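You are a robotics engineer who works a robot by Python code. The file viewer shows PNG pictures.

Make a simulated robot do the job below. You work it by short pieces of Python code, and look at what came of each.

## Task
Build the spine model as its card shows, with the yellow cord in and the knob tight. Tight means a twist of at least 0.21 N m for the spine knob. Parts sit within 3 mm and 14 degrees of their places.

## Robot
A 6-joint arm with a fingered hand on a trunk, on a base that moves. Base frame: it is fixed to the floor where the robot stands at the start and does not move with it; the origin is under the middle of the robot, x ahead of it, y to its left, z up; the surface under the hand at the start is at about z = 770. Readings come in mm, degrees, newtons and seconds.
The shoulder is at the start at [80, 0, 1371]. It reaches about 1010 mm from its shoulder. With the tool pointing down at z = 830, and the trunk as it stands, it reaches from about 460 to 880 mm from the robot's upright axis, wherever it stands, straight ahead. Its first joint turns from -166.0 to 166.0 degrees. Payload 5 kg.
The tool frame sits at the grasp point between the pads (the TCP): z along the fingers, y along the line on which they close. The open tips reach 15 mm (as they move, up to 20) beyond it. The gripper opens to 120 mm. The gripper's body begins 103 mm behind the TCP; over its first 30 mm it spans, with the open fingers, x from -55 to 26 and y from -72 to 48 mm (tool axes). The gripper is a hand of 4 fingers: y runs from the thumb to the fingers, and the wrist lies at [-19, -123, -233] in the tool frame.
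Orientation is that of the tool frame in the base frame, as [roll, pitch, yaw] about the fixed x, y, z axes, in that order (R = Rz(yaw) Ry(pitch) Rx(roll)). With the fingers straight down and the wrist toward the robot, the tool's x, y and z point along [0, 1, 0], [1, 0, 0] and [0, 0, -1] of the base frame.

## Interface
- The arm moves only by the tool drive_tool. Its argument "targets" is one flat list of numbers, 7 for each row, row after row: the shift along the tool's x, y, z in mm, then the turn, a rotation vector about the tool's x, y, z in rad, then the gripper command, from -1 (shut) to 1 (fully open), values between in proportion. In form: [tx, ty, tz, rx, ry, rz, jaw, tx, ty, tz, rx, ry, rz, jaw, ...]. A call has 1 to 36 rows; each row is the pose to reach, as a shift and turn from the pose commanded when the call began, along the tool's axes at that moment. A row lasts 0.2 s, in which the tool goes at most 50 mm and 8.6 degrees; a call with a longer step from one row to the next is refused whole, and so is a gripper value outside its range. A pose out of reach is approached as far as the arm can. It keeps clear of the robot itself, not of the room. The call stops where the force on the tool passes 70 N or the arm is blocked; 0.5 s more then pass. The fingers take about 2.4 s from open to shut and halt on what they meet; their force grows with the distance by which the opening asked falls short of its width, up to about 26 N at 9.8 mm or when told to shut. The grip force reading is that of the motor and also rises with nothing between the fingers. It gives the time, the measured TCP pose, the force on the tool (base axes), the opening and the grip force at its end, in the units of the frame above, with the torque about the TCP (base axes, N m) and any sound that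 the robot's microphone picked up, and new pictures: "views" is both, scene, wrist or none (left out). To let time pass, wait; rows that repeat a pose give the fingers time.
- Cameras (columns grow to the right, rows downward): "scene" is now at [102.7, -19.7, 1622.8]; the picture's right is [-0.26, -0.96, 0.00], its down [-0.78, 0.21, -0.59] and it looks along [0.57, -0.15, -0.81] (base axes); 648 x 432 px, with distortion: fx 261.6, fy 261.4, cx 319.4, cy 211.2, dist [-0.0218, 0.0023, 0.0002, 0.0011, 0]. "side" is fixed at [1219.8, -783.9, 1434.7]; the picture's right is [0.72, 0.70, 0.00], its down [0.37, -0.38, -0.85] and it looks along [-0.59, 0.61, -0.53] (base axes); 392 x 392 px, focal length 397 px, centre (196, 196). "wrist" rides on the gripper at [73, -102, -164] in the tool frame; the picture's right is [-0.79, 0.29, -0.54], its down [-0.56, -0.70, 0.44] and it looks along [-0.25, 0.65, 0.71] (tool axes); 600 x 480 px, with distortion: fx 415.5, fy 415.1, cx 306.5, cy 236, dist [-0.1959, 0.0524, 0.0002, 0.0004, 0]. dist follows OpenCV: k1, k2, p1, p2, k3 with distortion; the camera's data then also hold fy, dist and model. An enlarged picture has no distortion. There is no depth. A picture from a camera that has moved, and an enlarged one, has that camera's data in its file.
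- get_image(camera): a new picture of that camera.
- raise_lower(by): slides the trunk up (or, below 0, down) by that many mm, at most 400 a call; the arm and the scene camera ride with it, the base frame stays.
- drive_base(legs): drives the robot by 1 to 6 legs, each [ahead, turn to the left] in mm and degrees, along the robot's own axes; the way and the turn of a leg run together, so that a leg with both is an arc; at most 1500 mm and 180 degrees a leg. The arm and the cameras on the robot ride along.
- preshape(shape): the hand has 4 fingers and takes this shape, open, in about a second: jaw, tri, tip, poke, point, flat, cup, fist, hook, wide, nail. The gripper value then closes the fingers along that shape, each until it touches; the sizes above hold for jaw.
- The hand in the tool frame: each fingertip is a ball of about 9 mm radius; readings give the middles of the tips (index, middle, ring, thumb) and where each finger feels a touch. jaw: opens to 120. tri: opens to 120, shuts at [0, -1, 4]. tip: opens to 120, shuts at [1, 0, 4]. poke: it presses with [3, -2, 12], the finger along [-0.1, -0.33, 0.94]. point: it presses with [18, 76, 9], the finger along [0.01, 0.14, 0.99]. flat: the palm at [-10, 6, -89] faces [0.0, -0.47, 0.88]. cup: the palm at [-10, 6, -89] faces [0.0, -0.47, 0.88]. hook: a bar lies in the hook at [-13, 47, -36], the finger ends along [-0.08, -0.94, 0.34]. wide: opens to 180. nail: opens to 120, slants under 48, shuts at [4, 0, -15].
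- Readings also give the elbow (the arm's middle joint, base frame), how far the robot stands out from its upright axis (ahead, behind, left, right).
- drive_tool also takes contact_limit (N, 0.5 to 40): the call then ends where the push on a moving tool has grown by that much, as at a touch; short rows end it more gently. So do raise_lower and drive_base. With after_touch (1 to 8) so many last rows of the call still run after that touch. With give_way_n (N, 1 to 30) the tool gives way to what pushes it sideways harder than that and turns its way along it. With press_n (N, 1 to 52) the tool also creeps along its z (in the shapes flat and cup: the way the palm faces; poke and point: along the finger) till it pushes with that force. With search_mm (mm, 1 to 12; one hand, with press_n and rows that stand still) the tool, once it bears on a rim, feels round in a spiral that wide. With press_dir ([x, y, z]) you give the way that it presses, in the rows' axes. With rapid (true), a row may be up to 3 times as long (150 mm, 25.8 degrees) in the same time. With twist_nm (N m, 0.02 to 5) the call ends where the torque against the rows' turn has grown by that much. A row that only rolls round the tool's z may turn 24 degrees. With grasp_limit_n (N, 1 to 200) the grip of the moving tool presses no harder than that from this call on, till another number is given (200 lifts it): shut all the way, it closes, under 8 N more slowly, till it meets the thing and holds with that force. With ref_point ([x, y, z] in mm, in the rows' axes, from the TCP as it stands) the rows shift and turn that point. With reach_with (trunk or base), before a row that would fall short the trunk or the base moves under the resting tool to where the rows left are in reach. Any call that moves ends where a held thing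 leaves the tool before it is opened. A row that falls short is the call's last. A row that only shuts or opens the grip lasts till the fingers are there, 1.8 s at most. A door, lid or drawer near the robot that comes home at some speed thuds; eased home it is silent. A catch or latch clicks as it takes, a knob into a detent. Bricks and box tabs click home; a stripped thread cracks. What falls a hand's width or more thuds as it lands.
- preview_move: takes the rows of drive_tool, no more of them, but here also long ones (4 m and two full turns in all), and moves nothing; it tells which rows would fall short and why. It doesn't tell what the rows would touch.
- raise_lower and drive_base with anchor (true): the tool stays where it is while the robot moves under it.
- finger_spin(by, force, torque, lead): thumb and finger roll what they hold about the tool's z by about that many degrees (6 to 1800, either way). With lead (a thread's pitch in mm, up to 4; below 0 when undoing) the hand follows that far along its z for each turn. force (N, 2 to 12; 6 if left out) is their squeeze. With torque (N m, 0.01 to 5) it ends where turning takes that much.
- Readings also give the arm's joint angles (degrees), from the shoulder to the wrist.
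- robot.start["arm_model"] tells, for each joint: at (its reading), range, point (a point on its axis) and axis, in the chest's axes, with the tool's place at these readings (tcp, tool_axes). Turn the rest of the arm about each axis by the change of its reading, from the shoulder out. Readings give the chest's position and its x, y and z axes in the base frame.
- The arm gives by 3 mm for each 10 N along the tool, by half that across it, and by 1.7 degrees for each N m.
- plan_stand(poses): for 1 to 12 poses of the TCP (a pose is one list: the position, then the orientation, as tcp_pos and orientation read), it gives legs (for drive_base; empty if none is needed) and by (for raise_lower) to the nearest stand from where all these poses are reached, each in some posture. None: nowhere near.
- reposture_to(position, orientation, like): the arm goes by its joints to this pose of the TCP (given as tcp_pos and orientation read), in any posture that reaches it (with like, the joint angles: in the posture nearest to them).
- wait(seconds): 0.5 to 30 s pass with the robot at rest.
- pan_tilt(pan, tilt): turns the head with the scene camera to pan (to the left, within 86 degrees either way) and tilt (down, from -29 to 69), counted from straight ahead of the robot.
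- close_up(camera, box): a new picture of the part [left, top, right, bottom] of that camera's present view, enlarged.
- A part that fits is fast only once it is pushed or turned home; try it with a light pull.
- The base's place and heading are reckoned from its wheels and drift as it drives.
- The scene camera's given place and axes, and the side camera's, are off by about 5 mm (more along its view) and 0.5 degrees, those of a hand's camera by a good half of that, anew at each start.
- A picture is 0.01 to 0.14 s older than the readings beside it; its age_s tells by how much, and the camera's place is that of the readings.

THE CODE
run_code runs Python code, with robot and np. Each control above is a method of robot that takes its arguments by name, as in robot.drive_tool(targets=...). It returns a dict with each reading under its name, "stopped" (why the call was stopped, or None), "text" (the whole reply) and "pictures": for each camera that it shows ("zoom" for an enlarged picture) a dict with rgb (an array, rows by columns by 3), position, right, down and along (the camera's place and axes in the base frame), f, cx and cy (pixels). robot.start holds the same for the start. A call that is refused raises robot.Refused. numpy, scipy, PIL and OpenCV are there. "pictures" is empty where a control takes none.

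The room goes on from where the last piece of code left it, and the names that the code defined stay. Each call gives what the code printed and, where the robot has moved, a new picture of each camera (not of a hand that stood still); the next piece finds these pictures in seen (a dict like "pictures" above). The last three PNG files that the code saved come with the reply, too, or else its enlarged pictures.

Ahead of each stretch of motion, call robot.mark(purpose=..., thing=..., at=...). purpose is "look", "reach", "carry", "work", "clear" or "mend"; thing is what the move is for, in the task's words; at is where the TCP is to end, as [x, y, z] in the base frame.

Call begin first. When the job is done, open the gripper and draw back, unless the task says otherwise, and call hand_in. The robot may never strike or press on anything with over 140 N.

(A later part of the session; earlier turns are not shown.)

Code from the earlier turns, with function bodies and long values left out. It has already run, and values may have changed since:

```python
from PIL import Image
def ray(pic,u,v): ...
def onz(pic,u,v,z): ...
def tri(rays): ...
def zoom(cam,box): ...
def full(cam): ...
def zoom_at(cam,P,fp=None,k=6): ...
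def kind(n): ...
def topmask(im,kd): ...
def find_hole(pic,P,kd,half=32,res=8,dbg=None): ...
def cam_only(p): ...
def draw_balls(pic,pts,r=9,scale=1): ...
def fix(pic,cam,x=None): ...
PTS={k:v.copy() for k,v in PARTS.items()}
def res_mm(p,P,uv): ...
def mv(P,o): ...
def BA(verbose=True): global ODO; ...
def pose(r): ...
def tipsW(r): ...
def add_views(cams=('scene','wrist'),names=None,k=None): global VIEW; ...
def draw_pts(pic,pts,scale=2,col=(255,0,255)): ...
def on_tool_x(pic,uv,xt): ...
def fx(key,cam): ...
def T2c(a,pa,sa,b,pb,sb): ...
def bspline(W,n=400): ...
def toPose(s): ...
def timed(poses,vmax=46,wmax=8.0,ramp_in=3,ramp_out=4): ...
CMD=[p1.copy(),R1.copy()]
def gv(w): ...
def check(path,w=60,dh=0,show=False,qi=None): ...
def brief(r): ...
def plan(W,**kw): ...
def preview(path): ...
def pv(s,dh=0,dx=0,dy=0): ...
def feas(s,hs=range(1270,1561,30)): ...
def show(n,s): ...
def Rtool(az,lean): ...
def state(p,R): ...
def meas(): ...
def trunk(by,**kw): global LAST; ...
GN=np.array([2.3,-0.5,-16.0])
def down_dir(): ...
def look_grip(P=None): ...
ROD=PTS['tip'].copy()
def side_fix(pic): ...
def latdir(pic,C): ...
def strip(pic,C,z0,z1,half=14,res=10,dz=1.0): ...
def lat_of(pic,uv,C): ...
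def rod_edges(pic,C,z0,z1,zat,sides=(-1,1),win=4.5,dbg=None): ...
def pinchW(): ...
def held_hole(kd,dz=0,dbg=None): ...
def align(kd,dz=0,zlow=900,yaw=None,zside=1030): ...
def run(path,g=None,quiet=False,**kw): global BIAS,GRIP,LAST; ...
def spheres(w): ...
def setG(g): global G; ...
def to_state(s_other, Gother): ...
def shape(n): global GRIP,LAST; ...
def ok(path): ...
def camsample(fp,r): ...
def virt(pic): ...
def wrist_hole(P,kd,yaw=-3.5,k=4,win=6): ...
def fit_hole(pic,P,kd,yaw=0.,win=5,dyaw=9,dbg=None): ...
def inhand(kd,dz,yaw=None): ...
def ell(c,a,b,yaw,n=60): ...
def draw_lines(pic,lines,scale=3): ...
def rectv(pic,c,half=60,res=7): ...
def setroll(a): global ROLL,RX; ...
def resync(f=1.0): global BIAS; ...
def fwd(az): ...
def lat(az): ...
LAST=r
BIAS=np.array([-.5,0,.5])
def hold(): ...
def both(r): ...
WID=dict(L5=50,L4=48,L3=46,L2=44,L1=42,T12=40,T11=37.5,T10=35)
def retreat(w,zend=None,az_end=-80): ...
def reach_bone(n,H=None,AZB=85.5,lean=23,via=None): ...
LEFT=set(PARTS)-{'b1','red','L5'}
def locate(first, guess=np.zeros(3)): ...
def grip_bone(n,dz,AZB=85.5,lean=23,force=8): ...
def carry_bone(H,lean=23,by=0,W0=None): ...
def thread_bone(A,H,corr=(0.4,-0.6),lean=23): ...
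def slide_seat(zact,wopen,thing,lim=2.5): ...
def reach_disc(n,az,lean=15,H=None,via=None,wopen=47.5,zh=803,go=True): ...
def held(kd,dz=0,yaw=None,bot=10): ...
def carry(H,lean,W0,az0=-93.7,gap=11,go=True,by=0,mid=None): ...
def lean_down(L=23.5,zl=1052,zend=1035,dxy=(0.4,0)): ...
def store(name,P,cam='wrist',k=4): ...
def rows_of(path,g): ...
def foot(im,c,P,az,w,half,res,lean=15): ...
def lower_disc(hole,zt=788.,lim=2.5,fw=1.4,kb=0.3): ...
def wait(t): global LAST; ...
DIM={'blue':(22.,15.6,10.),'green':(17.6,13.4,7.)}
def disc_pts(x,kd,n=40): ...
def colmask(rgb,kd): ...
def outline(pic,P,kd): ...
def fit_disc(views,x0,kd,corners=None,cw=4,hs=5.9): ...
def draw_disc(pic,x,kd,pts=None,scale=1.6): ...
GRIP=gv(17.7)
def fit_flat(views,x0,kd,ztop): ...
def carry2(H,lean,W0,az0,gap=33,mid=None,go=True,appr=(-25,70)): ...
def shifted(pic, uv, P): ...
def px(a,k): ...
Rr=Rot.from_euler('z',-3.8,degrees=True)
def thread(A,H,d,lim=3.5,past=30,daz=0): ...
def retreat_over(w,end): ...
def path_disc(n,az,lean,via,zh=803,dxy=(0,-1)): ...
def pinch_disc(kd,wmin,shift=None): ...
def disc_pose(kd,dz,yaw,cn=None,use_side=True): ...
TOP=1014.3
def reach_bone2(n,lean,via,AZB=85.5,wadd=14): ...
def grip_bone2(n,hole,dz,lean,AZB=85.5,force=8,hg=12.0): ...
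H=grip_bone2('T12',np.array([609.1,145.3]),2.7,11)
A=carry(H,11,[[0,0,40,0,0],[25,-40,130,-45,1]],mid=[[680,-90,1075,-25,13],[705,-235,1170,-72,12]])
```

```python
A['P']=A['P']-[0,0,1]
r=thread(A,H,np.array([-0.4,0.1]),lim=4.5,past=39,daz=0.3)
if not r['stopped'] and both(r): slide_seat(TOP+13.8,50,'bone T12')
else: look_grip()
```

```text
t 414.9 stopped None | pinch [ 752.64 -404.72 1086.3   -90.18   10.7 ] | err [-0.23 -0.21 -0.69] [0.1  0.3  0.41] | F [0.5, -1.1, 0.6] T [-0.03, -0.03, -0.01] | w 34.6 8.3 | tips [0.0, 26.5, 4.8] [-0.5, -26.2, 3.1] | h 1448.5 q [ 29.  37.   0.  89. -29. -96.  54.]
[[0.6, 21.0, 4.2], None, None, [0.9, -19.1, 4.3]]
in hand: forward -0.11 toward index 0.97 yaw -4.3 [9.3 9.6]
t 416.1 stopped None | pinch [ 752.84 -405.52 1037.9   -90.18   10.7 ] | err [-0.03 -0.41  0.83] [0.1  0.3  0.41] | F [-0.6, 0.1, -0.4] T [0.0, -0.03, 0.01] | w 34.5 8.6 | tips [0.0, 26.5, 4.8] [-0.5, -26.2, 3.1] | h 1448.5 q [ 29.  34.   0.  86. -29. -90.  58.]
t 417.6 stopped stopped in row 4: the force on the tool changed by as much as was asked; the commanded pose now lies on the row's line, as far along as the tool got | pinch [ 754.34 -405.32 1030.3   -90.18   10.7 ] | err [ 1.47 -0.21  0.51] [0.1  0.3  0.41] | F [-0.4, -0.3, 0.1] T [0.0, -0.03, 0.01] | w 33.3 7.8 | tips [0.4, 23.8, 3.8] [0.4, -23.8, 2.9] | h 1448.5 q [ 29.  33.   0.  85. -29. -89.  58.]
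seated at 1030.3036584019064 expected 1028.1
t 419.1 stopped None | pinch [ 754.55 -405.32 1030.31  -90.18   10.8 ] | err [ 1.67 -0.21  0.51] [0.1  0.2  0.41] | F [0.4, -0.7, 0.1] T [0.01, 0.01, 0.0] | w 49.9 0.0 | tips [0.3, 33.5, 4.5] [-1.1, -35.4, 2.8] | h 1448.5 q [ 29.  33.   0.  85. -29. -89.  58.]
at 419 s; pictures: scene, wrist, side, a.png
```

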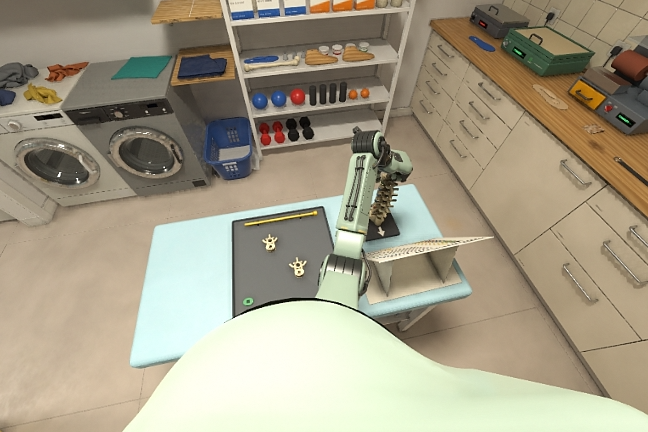

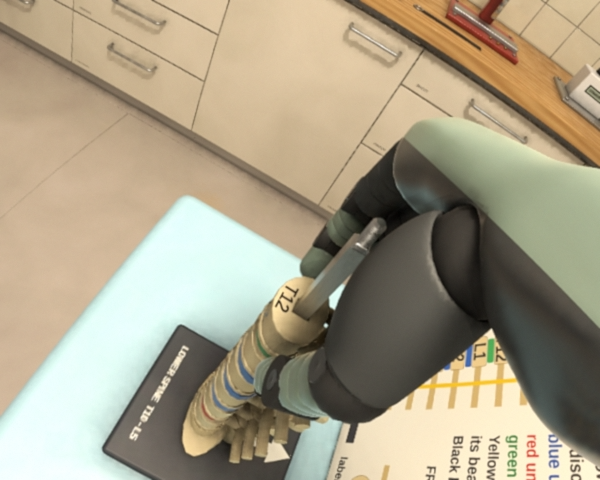

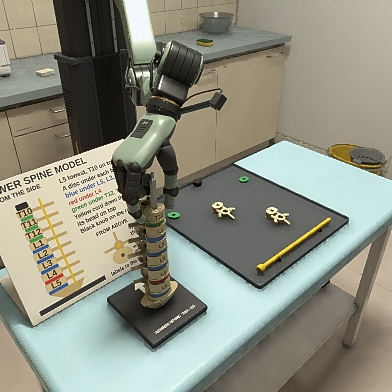

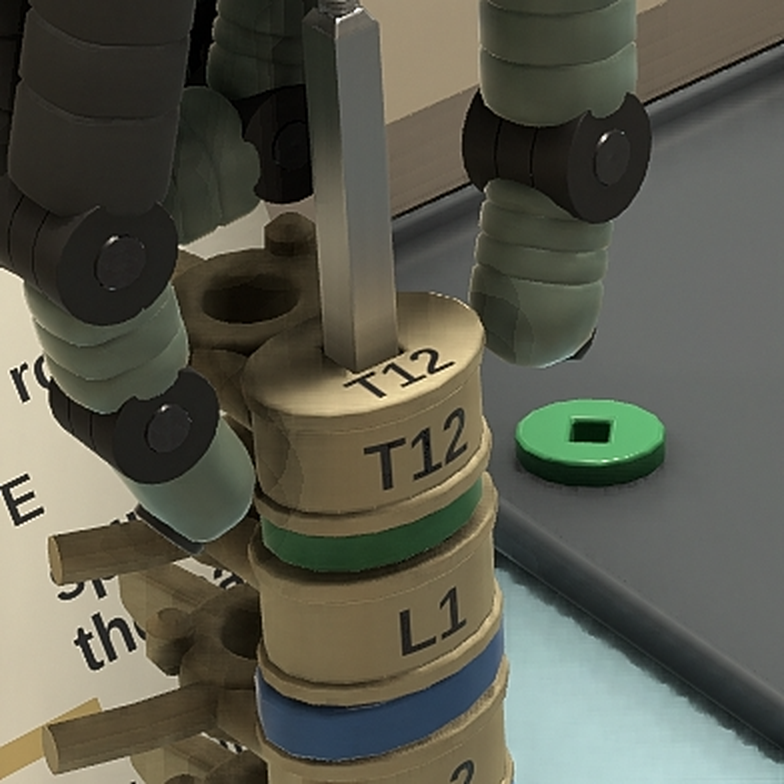

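```python
zs_=side_fix(zoom_at('side',pinchW(),k=6))
print('top',tri([ray(zs_,*px((358,372),2)),(np.r_[ROD[:2],0]+Rr.apply([4,-4,0]),np.array([0,0,1.]))])[0])
TOP=1037.0
def retreat2(w,end):
    s=state(*CMD);z=s[2]
    path=plan([s+[-4,0,18,0,0],s+[-50,0,44,0,2],[695,-330,max(z+50,end[2]),0.7*s[3]+0.3*end[3],14],end])
    T=check(path,w=w);print(T[:,5].round(0))
    assert ok(path) and T[:,3].min()>75 and T[:,4].min()>30
    r=run(path);resync()
retreat2(50,[680,-255,1060,-60,12])
shape('nail');setroll(1.4);brief(LAST)
b=PTS['g3']
for az,lean in ((-3.5,2),(-3.5,-1),(0,2),(-8,2)):
    e=np.r_[b[:2]+[1,-3],801,az,lean]
    path=plan([[660,-70,1020,-35,8],[570,120,900,az-5,4],e+[2,0,50,0,0],e+[0,0,30,0,0],e+[0,0,15,0,0],e],ramp_out=5);T=check(path,w=60);ok(path+[toPose(e-[0,0,d,0,0]) for d in (8,17)])
```

```text
top [ 755.14 -409.69 1039.38]
rows 9 ikerr 0.0 j4min 87 j6min -98 armaxis-card 153 hand-card 173 hand-rod 4 lowest 1011
[ 4. 18. 27. 35. 50. 68. 82. 92. 97.]
t 421.3 stopped None | pinch [ 680.44 -255.36 1061.92  -59.74   11.9 ] | err [ 0.44 -0.35  1.93] [-0.22 -0.01  0.26] | F [0.4, -0.9, 0.8] T [-0.01, 0.02, 0.0] | w 50.4 0.2 | tips [0.3, 33.5, 4.5] [-1.1, -35.4, 2.8] | h 1448.5 q [ 25.  15.   0. 121. -13. -97.  32.]
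t 422.2 stopped None | pinch [ 678.46 -256.45 1082.2   -59.9    12.  ] | err [-0.08 -0.32  0.87] [ 0.05 -0.04  0.02] | F [0.2, -0.3, -0.9] T [0.01, -0.03, 0.04] | w 106.9 0.0 | tips [0.5, 68.3, 2.8] [0.4, -69.5, 1.2] | h 1448.5 q [ 25.  15.   0. 121. -13. -97.  32.]
rows 16 ikerr 0.0 j4min 108 j6min -97 armaxis-card 194 hand-card 164 hand-rod 104 lowest 790
would fall short: row 13, 14, 15, 16, 17, 18 (row 13: the arm would meet the robot's body; short by 18.0 mm and 1.0 degrees; the last pose is in reach with the trunk moved by 50.0 mm; with reach_with the robot looks for a place from which the rows are in reach)
rows 16 ikerr 0.0 j4min 107 j6min -97 armaxis-card 194 hand-card 164 hand-rod 104 lowest 790
rows 16 ikerr 0.0 j4min 108 j6min -97 armaxis-card 194 hand-card 164 hand-rod 104 lowest 790
would fall short: row 12, 13, 14, 15, 16, 17, 18 (row 12: the arm would meet the robot's body; short by 6.0 mm and 1.0 degrees; the last pose is in reach with the trunk moved by 50.0 mm; with reach_with the robot looks for a place from which the rows are in reach)
rows 16 ikerr 0.0 j4min 107 j6min -97 armaxis-card 194 hand-card 164 hand-rod 104 lowest 790
at 425 s; pictures: scene, wrist, side, 1189_zoom.png
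```

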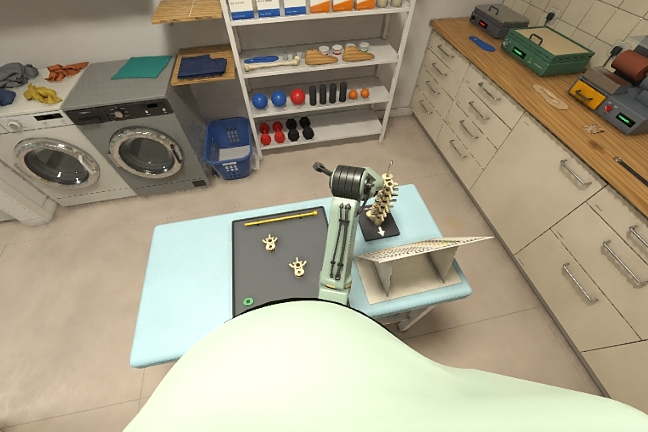

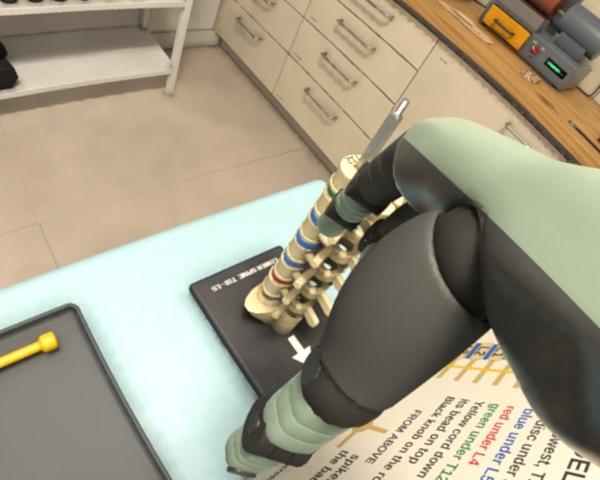

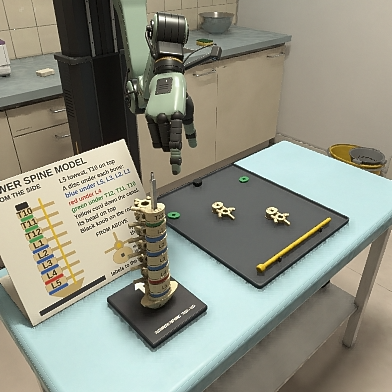

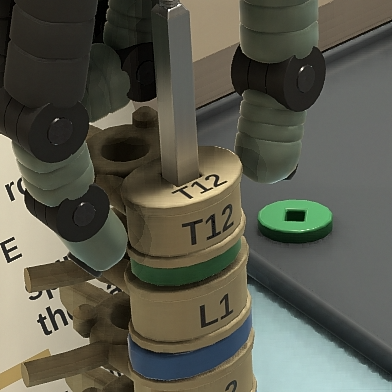

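```python
TOP=1039.2
az,lean=-6,-1;e=np.r_[b[:2]+[0.5,-2],801,az,lean]
path=plan([[660,-70,1020,-35,8],[570,125,900,az-5,1],e+[2,0,50,0,0],e+[0,0,30,0,0],e+[0,0,15,0,0],e],ramp_out=5);T=check(path,w=60)
assert ok(path+[toPose(e-[4,4,d,0,0]) for d in (3,10,17)]) and T[:,4].min()>40
robot.mark(purpose='reach',thing='green disc',at=[float(b[0]),float(b[1]),771.])
r=run(path,np.interp(np.arange(len(path)),[0,8],[.8,gv(36)]))
try: sh=locate('g3',-BIAS*[0,0,1]-[0,0,1])
except Exception: sh=-BIAS*[0,0,1]
look_grip();o=wrist_hole(PTS['g3']+sh,'green',win=7);print(o['P'],o['yaw'],o['size']);Image.fromarray(o['img']).save('c.png')
```

```text
rows 16 ikerr 0.0 j4min 107 j6min -97 armaxis-card 194 hand-card 164 hand-rod 104 lowest 790
t 430.3 stopped None | pinch [538.09 156.5  802.85  -6.2   -0.8 ] | err [-1.69  1.89  1.84] [ 0.2  -0.02 -0.2 ] | F [0.5, -0.1, 0.2] T [0.02, 0.0, -0.02] | w 36.6 0.1 | tips [2.8, 27.4, -14.0] [2.8, -27.5, -17.4] | h 1448.5 q [-35. -16.   0. 107. -28. -64.  47.]
shift [-0.75 -3.5  -1.48] {'g3': np.float64(0.1)}
[538.59 153.03 784.21] -3.5956916786009234 [10.7 10.5]
at 430 s; pictures: scene, wrist, side, a.png, b.png, c.png
```

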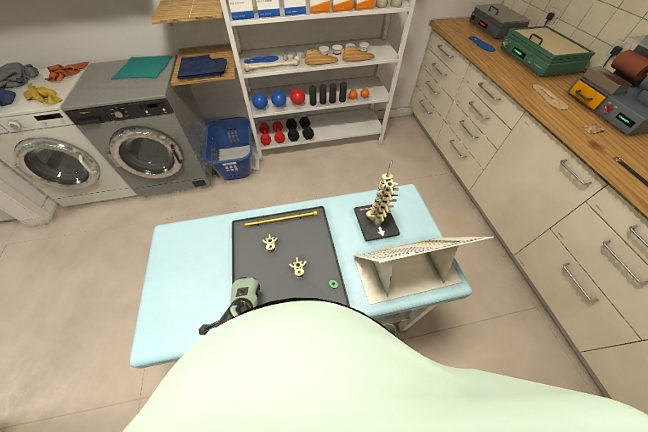

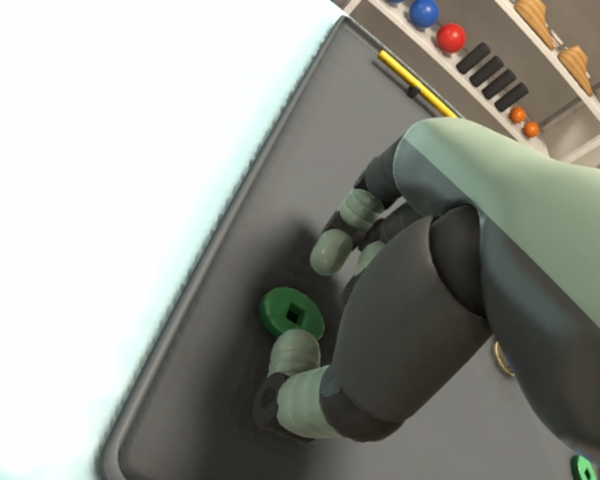

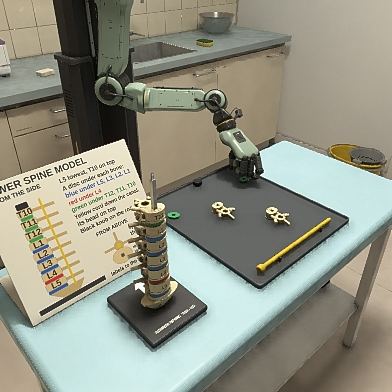

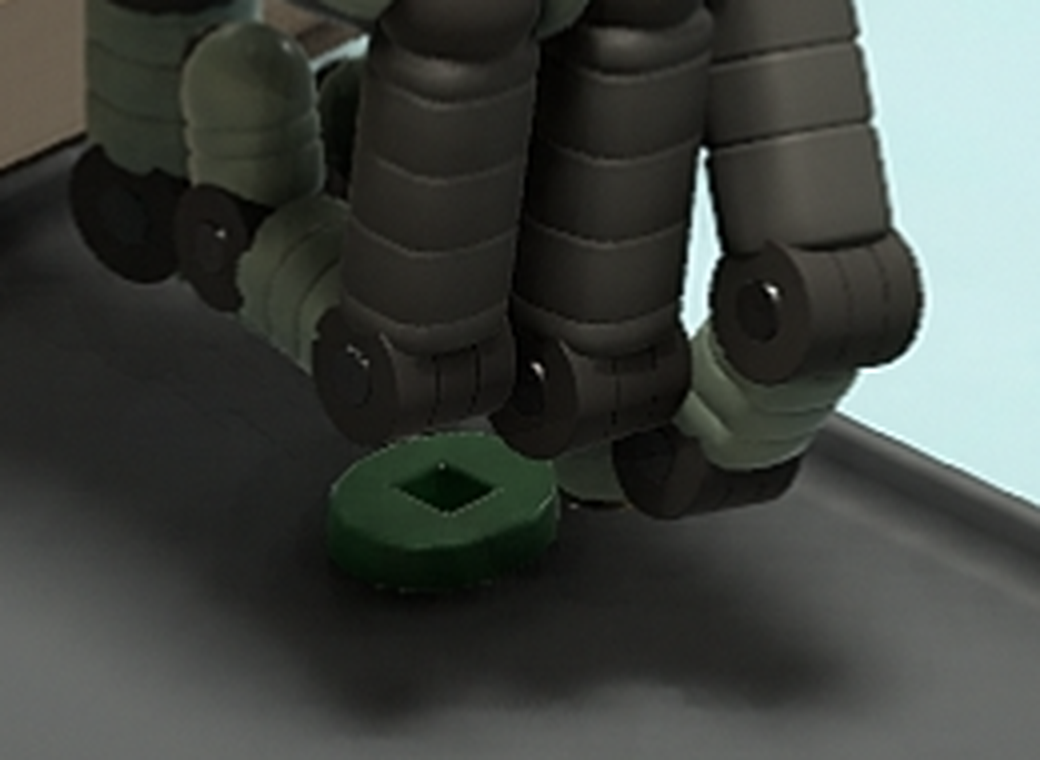

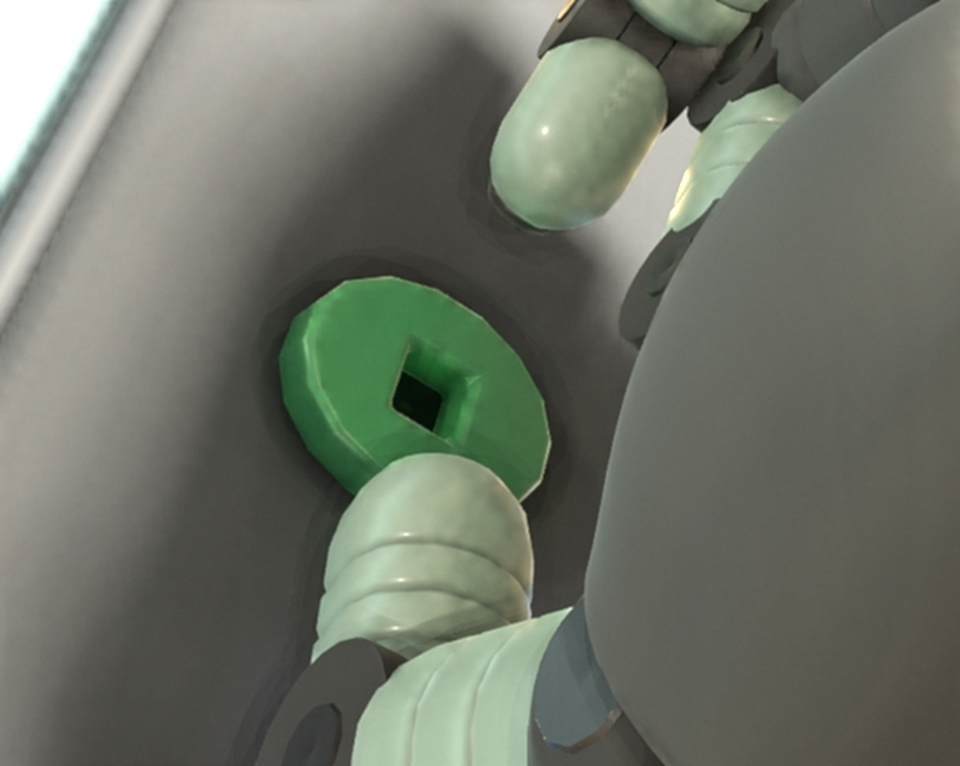

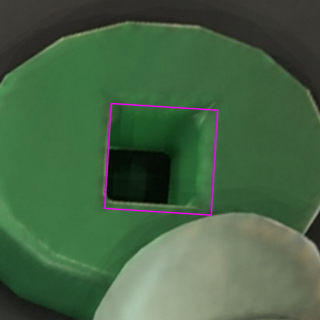

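```python
s=state(*CMD);az,lean=-5,-1;xy=np.array([538.9,152.9])-1.0*fwd(az)+0.3*lat(az)
path=[toPose(np.r_[0.4*s[:2]+0.6*xy,799.5,-5.5,-1])]+[toPose(np.r_[xy,z,az,lean]) for z in [797]+list(np.arange(794,779,-2.))];assert ok(path)
r=run(path,contact_limit=2.5);print(r.get('touch'))
o=inhand('green',-1.8,yaw=-4);look_grip();Image.fromarray(o['img']).save('c.png')
```

```text
t 433.0 stopped stopped in row 10: the force on the tool changed by as much as was asked; the commanded pose now lies on the row's line, as far along as the tool got | pinch [537.4  152.89 787.25  -4.9   -0.8 ] | err [-1.67  1.07  1.1 ] [ 0.19 -0.12  0.1 ] | F [0.1, -0.4, 0.4] T [0.02, 0.0, -0.03] | w 36.8 0.0 | tips [2.3, 27.0, -15.1] [2.7, -28.4, -16.4] | h 1448.5 q [-34. -16.   0. 105. -27. -60.  46.]
[[7.6, 22.8, -5.7], None, None, None]
in hand: forward 0.95 toward index 1.55 yaw 1.0 [10.8  9.6]
at 433 s; pictures: scene, wrist, side, a.png, b.png, c.png
```

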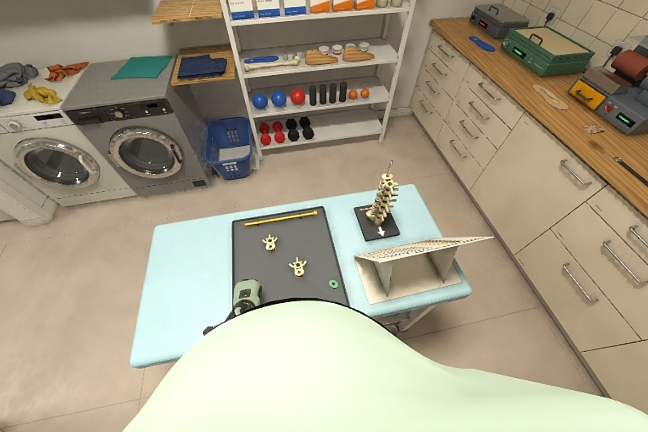

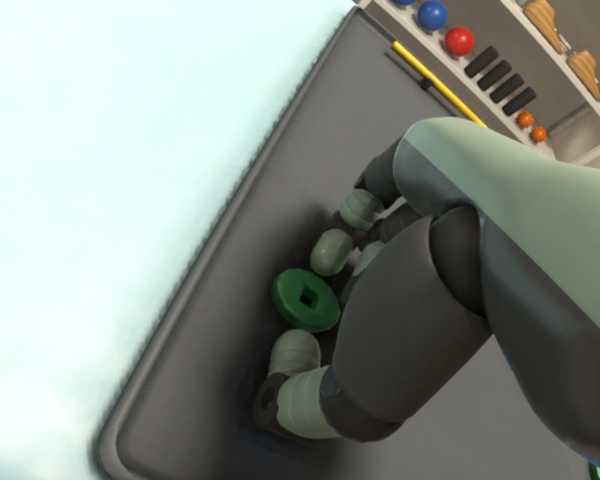

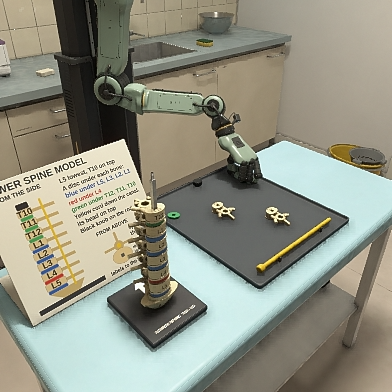

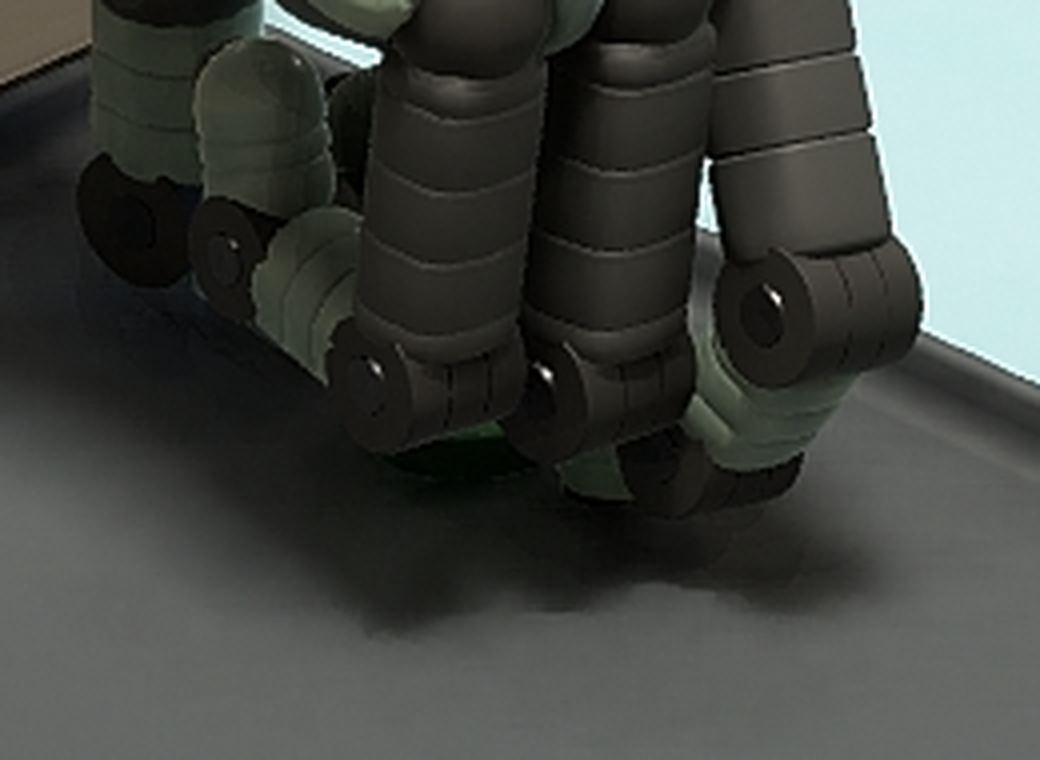

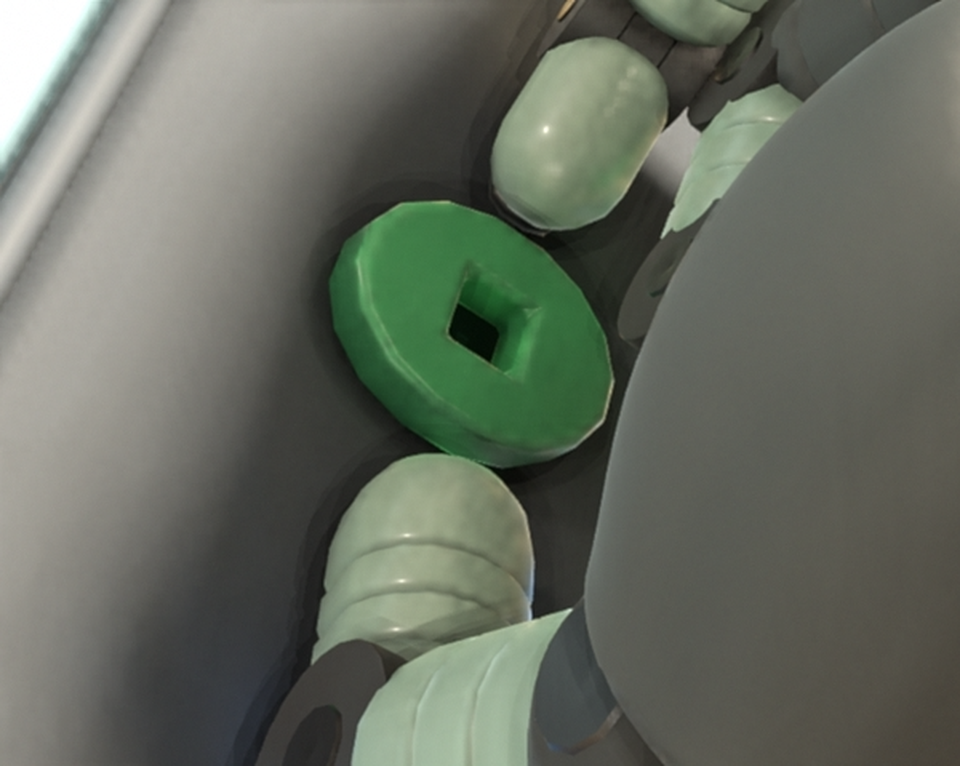

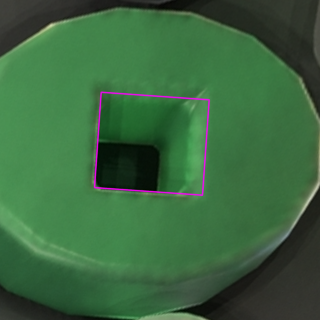

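```python
robot.mark(purpose='carry',thing='green disc',at=[float(ROD[0]),float(ROD[1]),float(TOP-5)])
s=state(*CMD);setroll(2.0);P=toPose(s+np.r_[1.2*lat(s[3]),0,0,0])
r=run([P,P],[GRIP,-1],grasp_limit_n=5,press_n=3,press_dir=down_dir());print(r.get('touch'))
CMD[0]=CMD[0]+[0,0,-1.0];assert both(r) and r['width']>17
s=state(*CMD);r=run([toPose(s+[0,0,dz,0,0]) for dz in (5,13,21)]);print(r.get('touch'))
o=inhand('green',-2.5,yaw=-4);look_grip();Image.fromarray(o['img']).save('c.png')
```

```text
t 434.7 stopped None | pinch [537.74 152.76 785.93  -5.    -1.  ] | err [-2.54  0.99 -0.21] [-0.01 -0.1   0.  ] | F [-0.6, -1.5, 3.7] T [0.01, -0.03, 0.0] | w 22.8 5.2 | tips [4.0, 19.7, -15.6] [3.1, -21.9, -17.4] | h 1448.6 q [-34. -16.   0. 104. -28. -60.  47.]
[[5.7, 12.6, -10.7], None, None, [2.7, -15.2, -14.7]]
t 435.8 stopped None | pinch [538.96 152.73 804.43  -4.8   -0.9 ] | err [-1.34  0.99 -1.71] [ 0.1  -0.01  0.2 ] | F [0.2, 0.6, 0.8] T [0.01, 0.02, 0.02] | w 22.1 5.4 | tips [4.7, 20.0, -14.3] [3.1, -21.9, -17.4] | h 1448.5 q [-34. -16.   0. 108. -27. -63.  45.]
[[5.2, 12.4, -13.0], None, None, [3.0, -14.6, -13.9]]
in hand: forward 1.19 toward index -1.19 yaw 3.8 [11.1  9.6]
at 436 s; pictures: scene, wrist, side, a.png, b.png, c.png
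```

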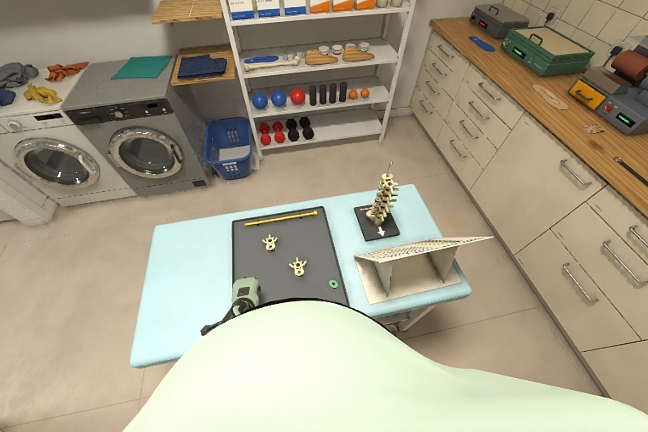

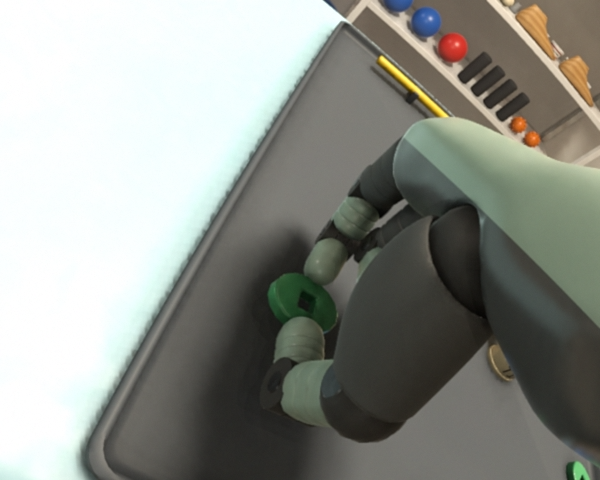

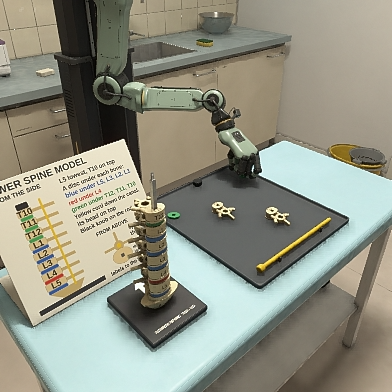

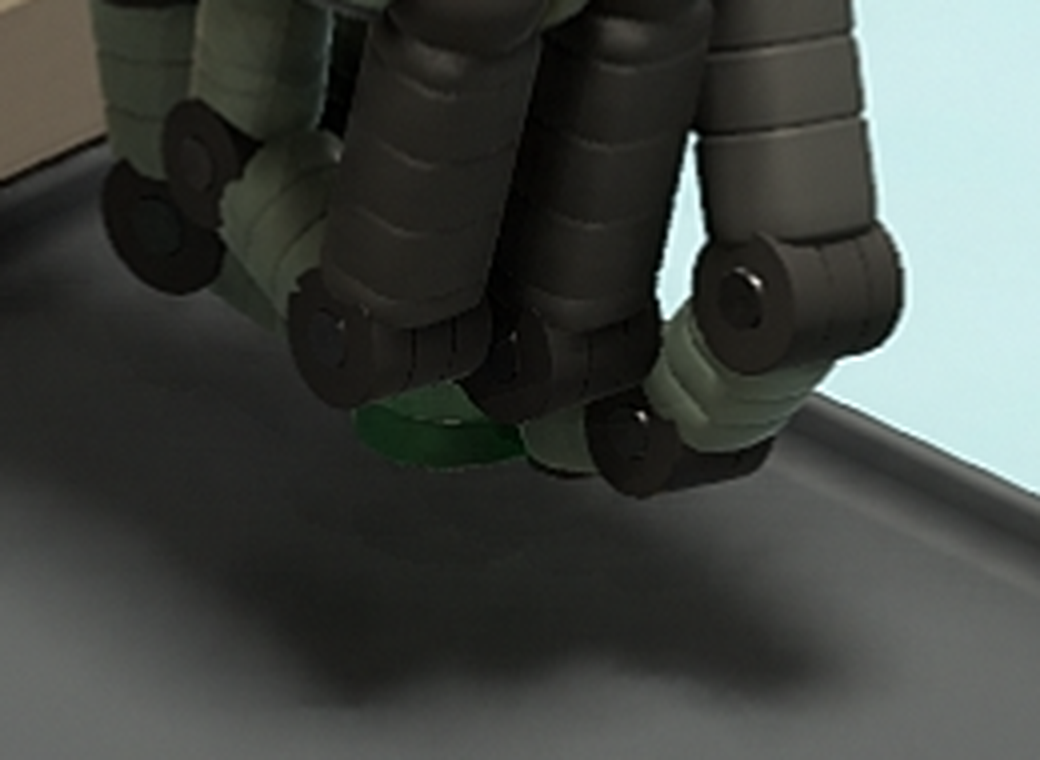

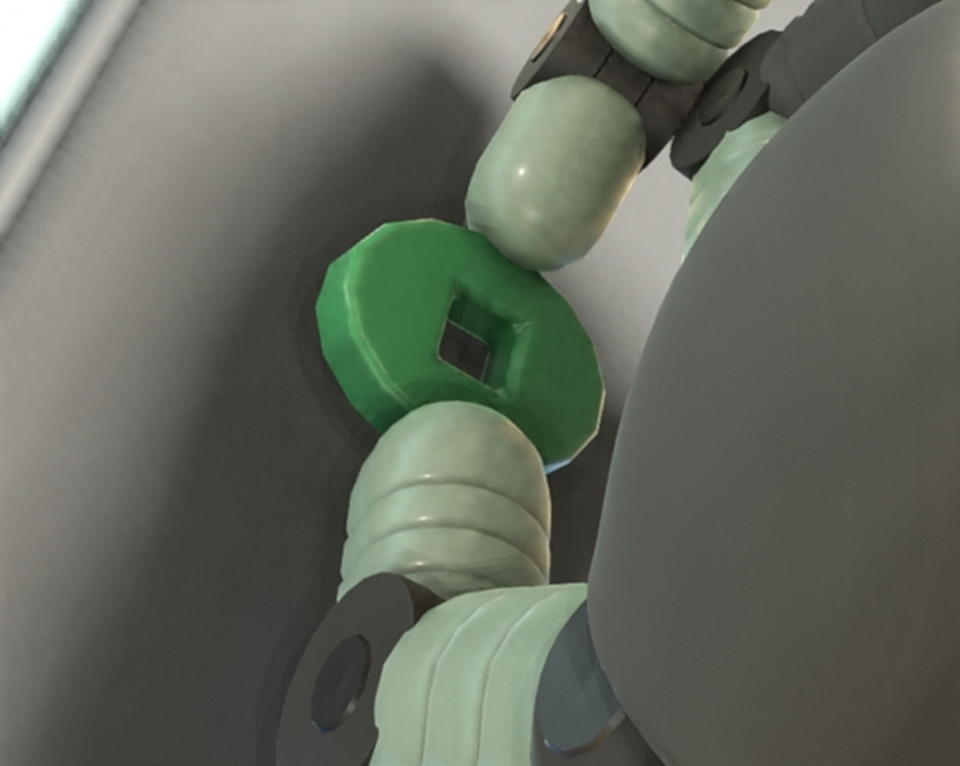

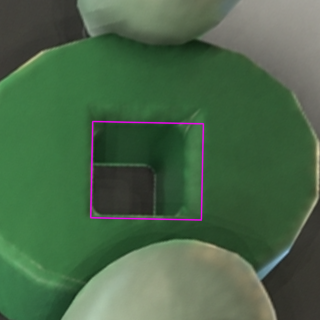

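```python
H=dict(kd='green',top=-2.5,bot=9.5,f=1.4,l=-1.0,yaw=3.0);LEFT.discard('g3')
o=carry2(H,3,[[22,0,30,-3,0],[130,-70,150,-3,2]],-3.7,gap=14)
zw=virt(zoom('wrist',[240,260,350,370]));zs_=side_fix(zoom_at('side',pinchW()-[0,0,20],k=6));zc=fix(zoom_at('scene',pinchW()-[0,0,10],k=6),'scene')
Image.fromarray(draw_pts(zw,[ROD-[0,0,BIAS[2]],o['P']],1.6)).save('a.png');Image.fromarray(draw_pts(zs_,[ROD,pinchW()],2.4)).save('b.png');Image.fromarray(draw_pts(zc,[ROD,pinchW()],3)[350:950,600:1400]).save('c.png')
```

```text
rows 22 ikerr 0.0 j4min 82 j6min -103 armaxis-card 147 hand-card 206 hand-rod 19 lowest 804
t 440.5 stopped None | pinch [ 753.77 -407.49 1132.78   -6.69    3.2 ] | err [-0.21 -0.52 -3.3 ] [0.22 0.18 0.01] | F [-0.5, 0.2, 1.2] T [0.04, 0.02, 0.02] | w 21.8 4.7 | tips [4.7, 20.0, -14.3] [3.1, -21.9, -17.4] | h 1448.5 q [ 44.  43.   0.  82.  25. -94. -28.]
[[5.1, 13.6, -12.0], None, None, [3.7, -13.8, -14.6]]
in hand: forward 1.93 toward index -1.12 yaw 3.9 [10.9  9.3]
at 441 s; pictures: scene, wrist, side, a.png, b.png, c.png
```

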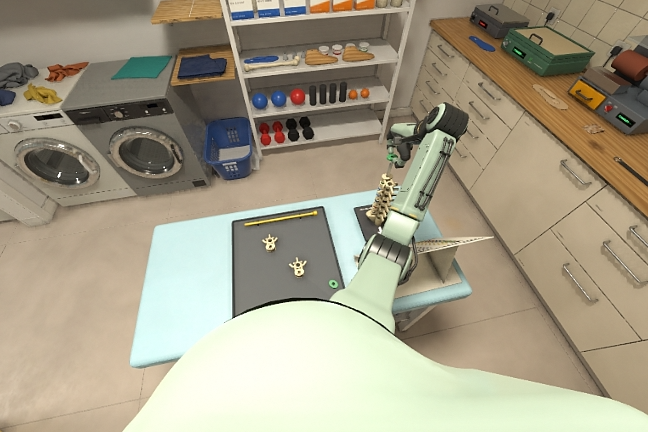

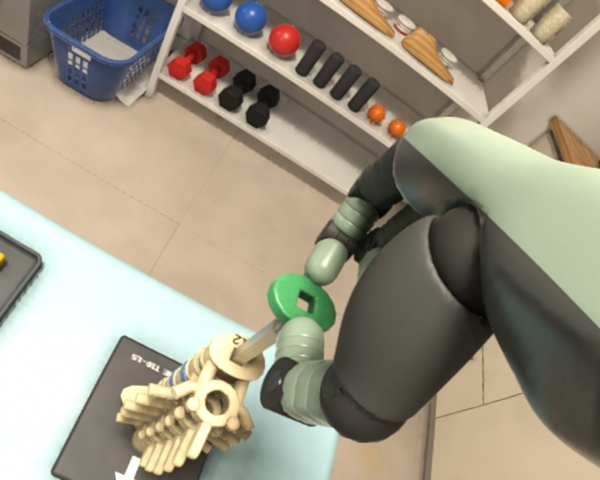

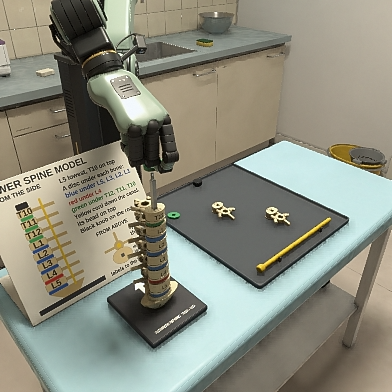

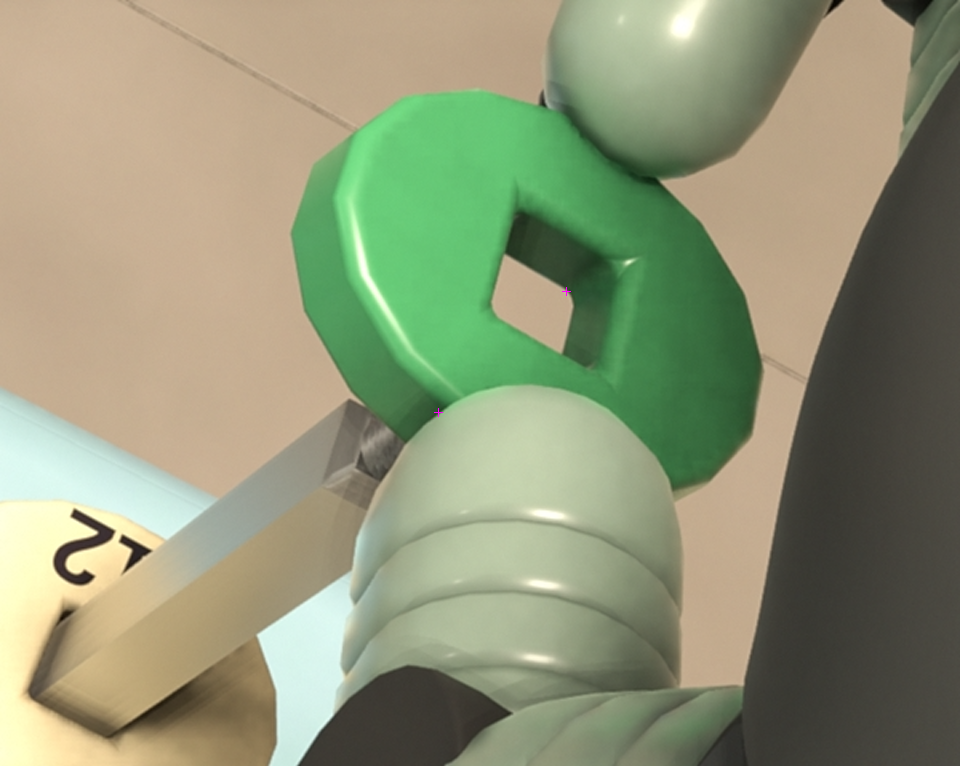

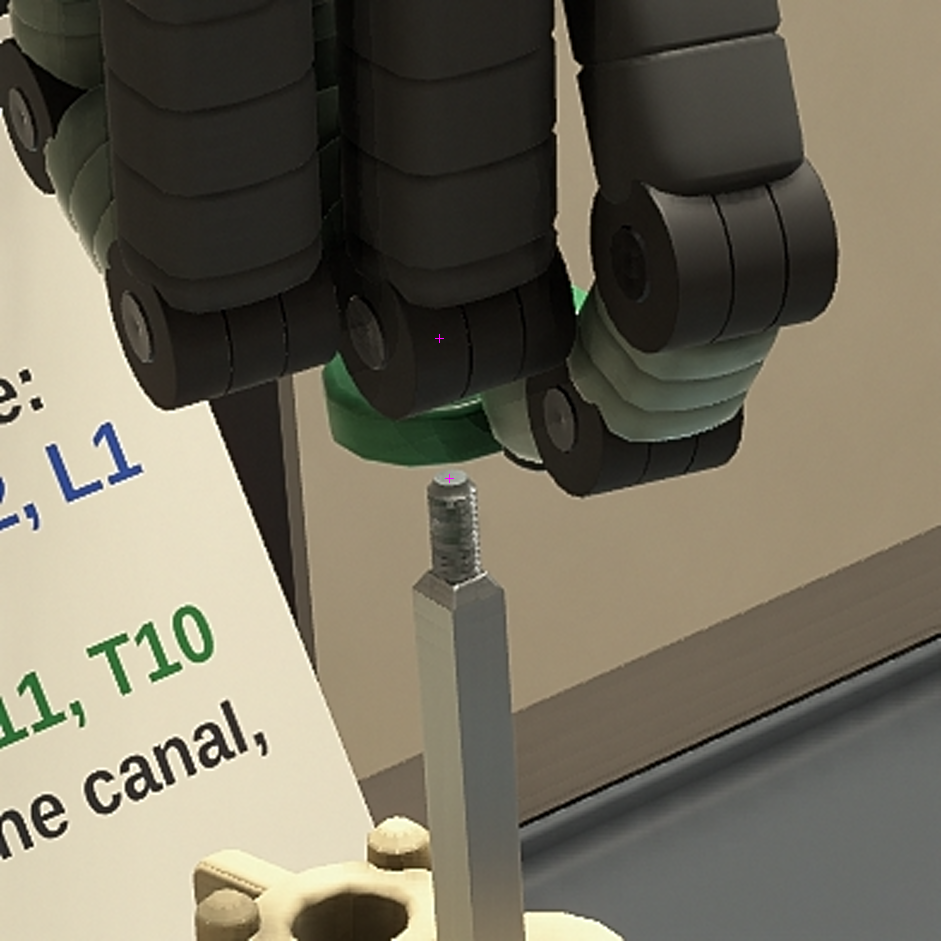

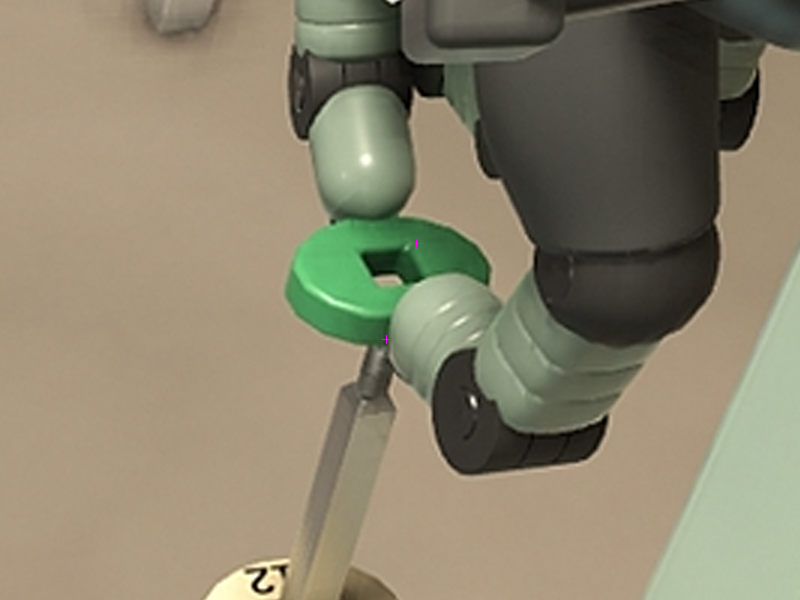

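```python
def fit_at_rod(zw,zs_,c2,cn,kd='green',dz=-2.5,yaw=86):
    zw2=shifted(zw,px(c2,1.6),np.r_[ROD[:2],1097.0]+Rr.apply([-4,4,0]))
    print('rod in cmd frame',onz(zw,*px(c2,1.6),1097.0-BIAS[2])-Rr.apply([-4,4,0]))
    pw,bw=outline(zw,state(*CMD)[:3],kd);keep=((bw[:,0]>bw[:,1]*1.05)&(bw[:,0]>150));pw=pw[keep][::4]
    ps,bs=outline(zs_,pinchW()+[0,0,-10],kd);ps=ps[(bs[:,0]>100)&(bs[:,0]>bs[:,1])]
    x,e=fit_disc([(zw2,pw),(zs_,ps)],np.r_[pinchW()+[0,0,dz],0,0,yaw],kd,[(zw2,px(cn,1.6))],cw=2,hs=5.6)
    P,R=disc_pts(x,kd);mid=x[:3]+R.apply([0,0,-DIM[kd][2]*.7]);print(x,round(e,2),'lower mouth - rod',mid[:2]-ROD[:2],'rel pinch z',x[2]-pinchW()[2])
    Image.fromarray(draw_disc(zw2,x,kd,pw)).save('a.png');Image.fromarray(draw_disc(zs_,x,kd,ps,2.4)).save('b.png');return x,mid[:2]-ROD[:2]
x,off=fit_at_rod(zw,zs_,(321,487),[[517,183],[640,260],[612,393],[483,315]])
```

```text
rod in cmd frame [ 753.83 -408.08 1099.34]
[ 752.41 -402.51 1128.92    0.85   -1.03   83.8 ] 0.1 lower mouth - rod [1.14 3.07] rel pinch z -3.859899069158473
at 441 s; pictures: a.png, b.png
```

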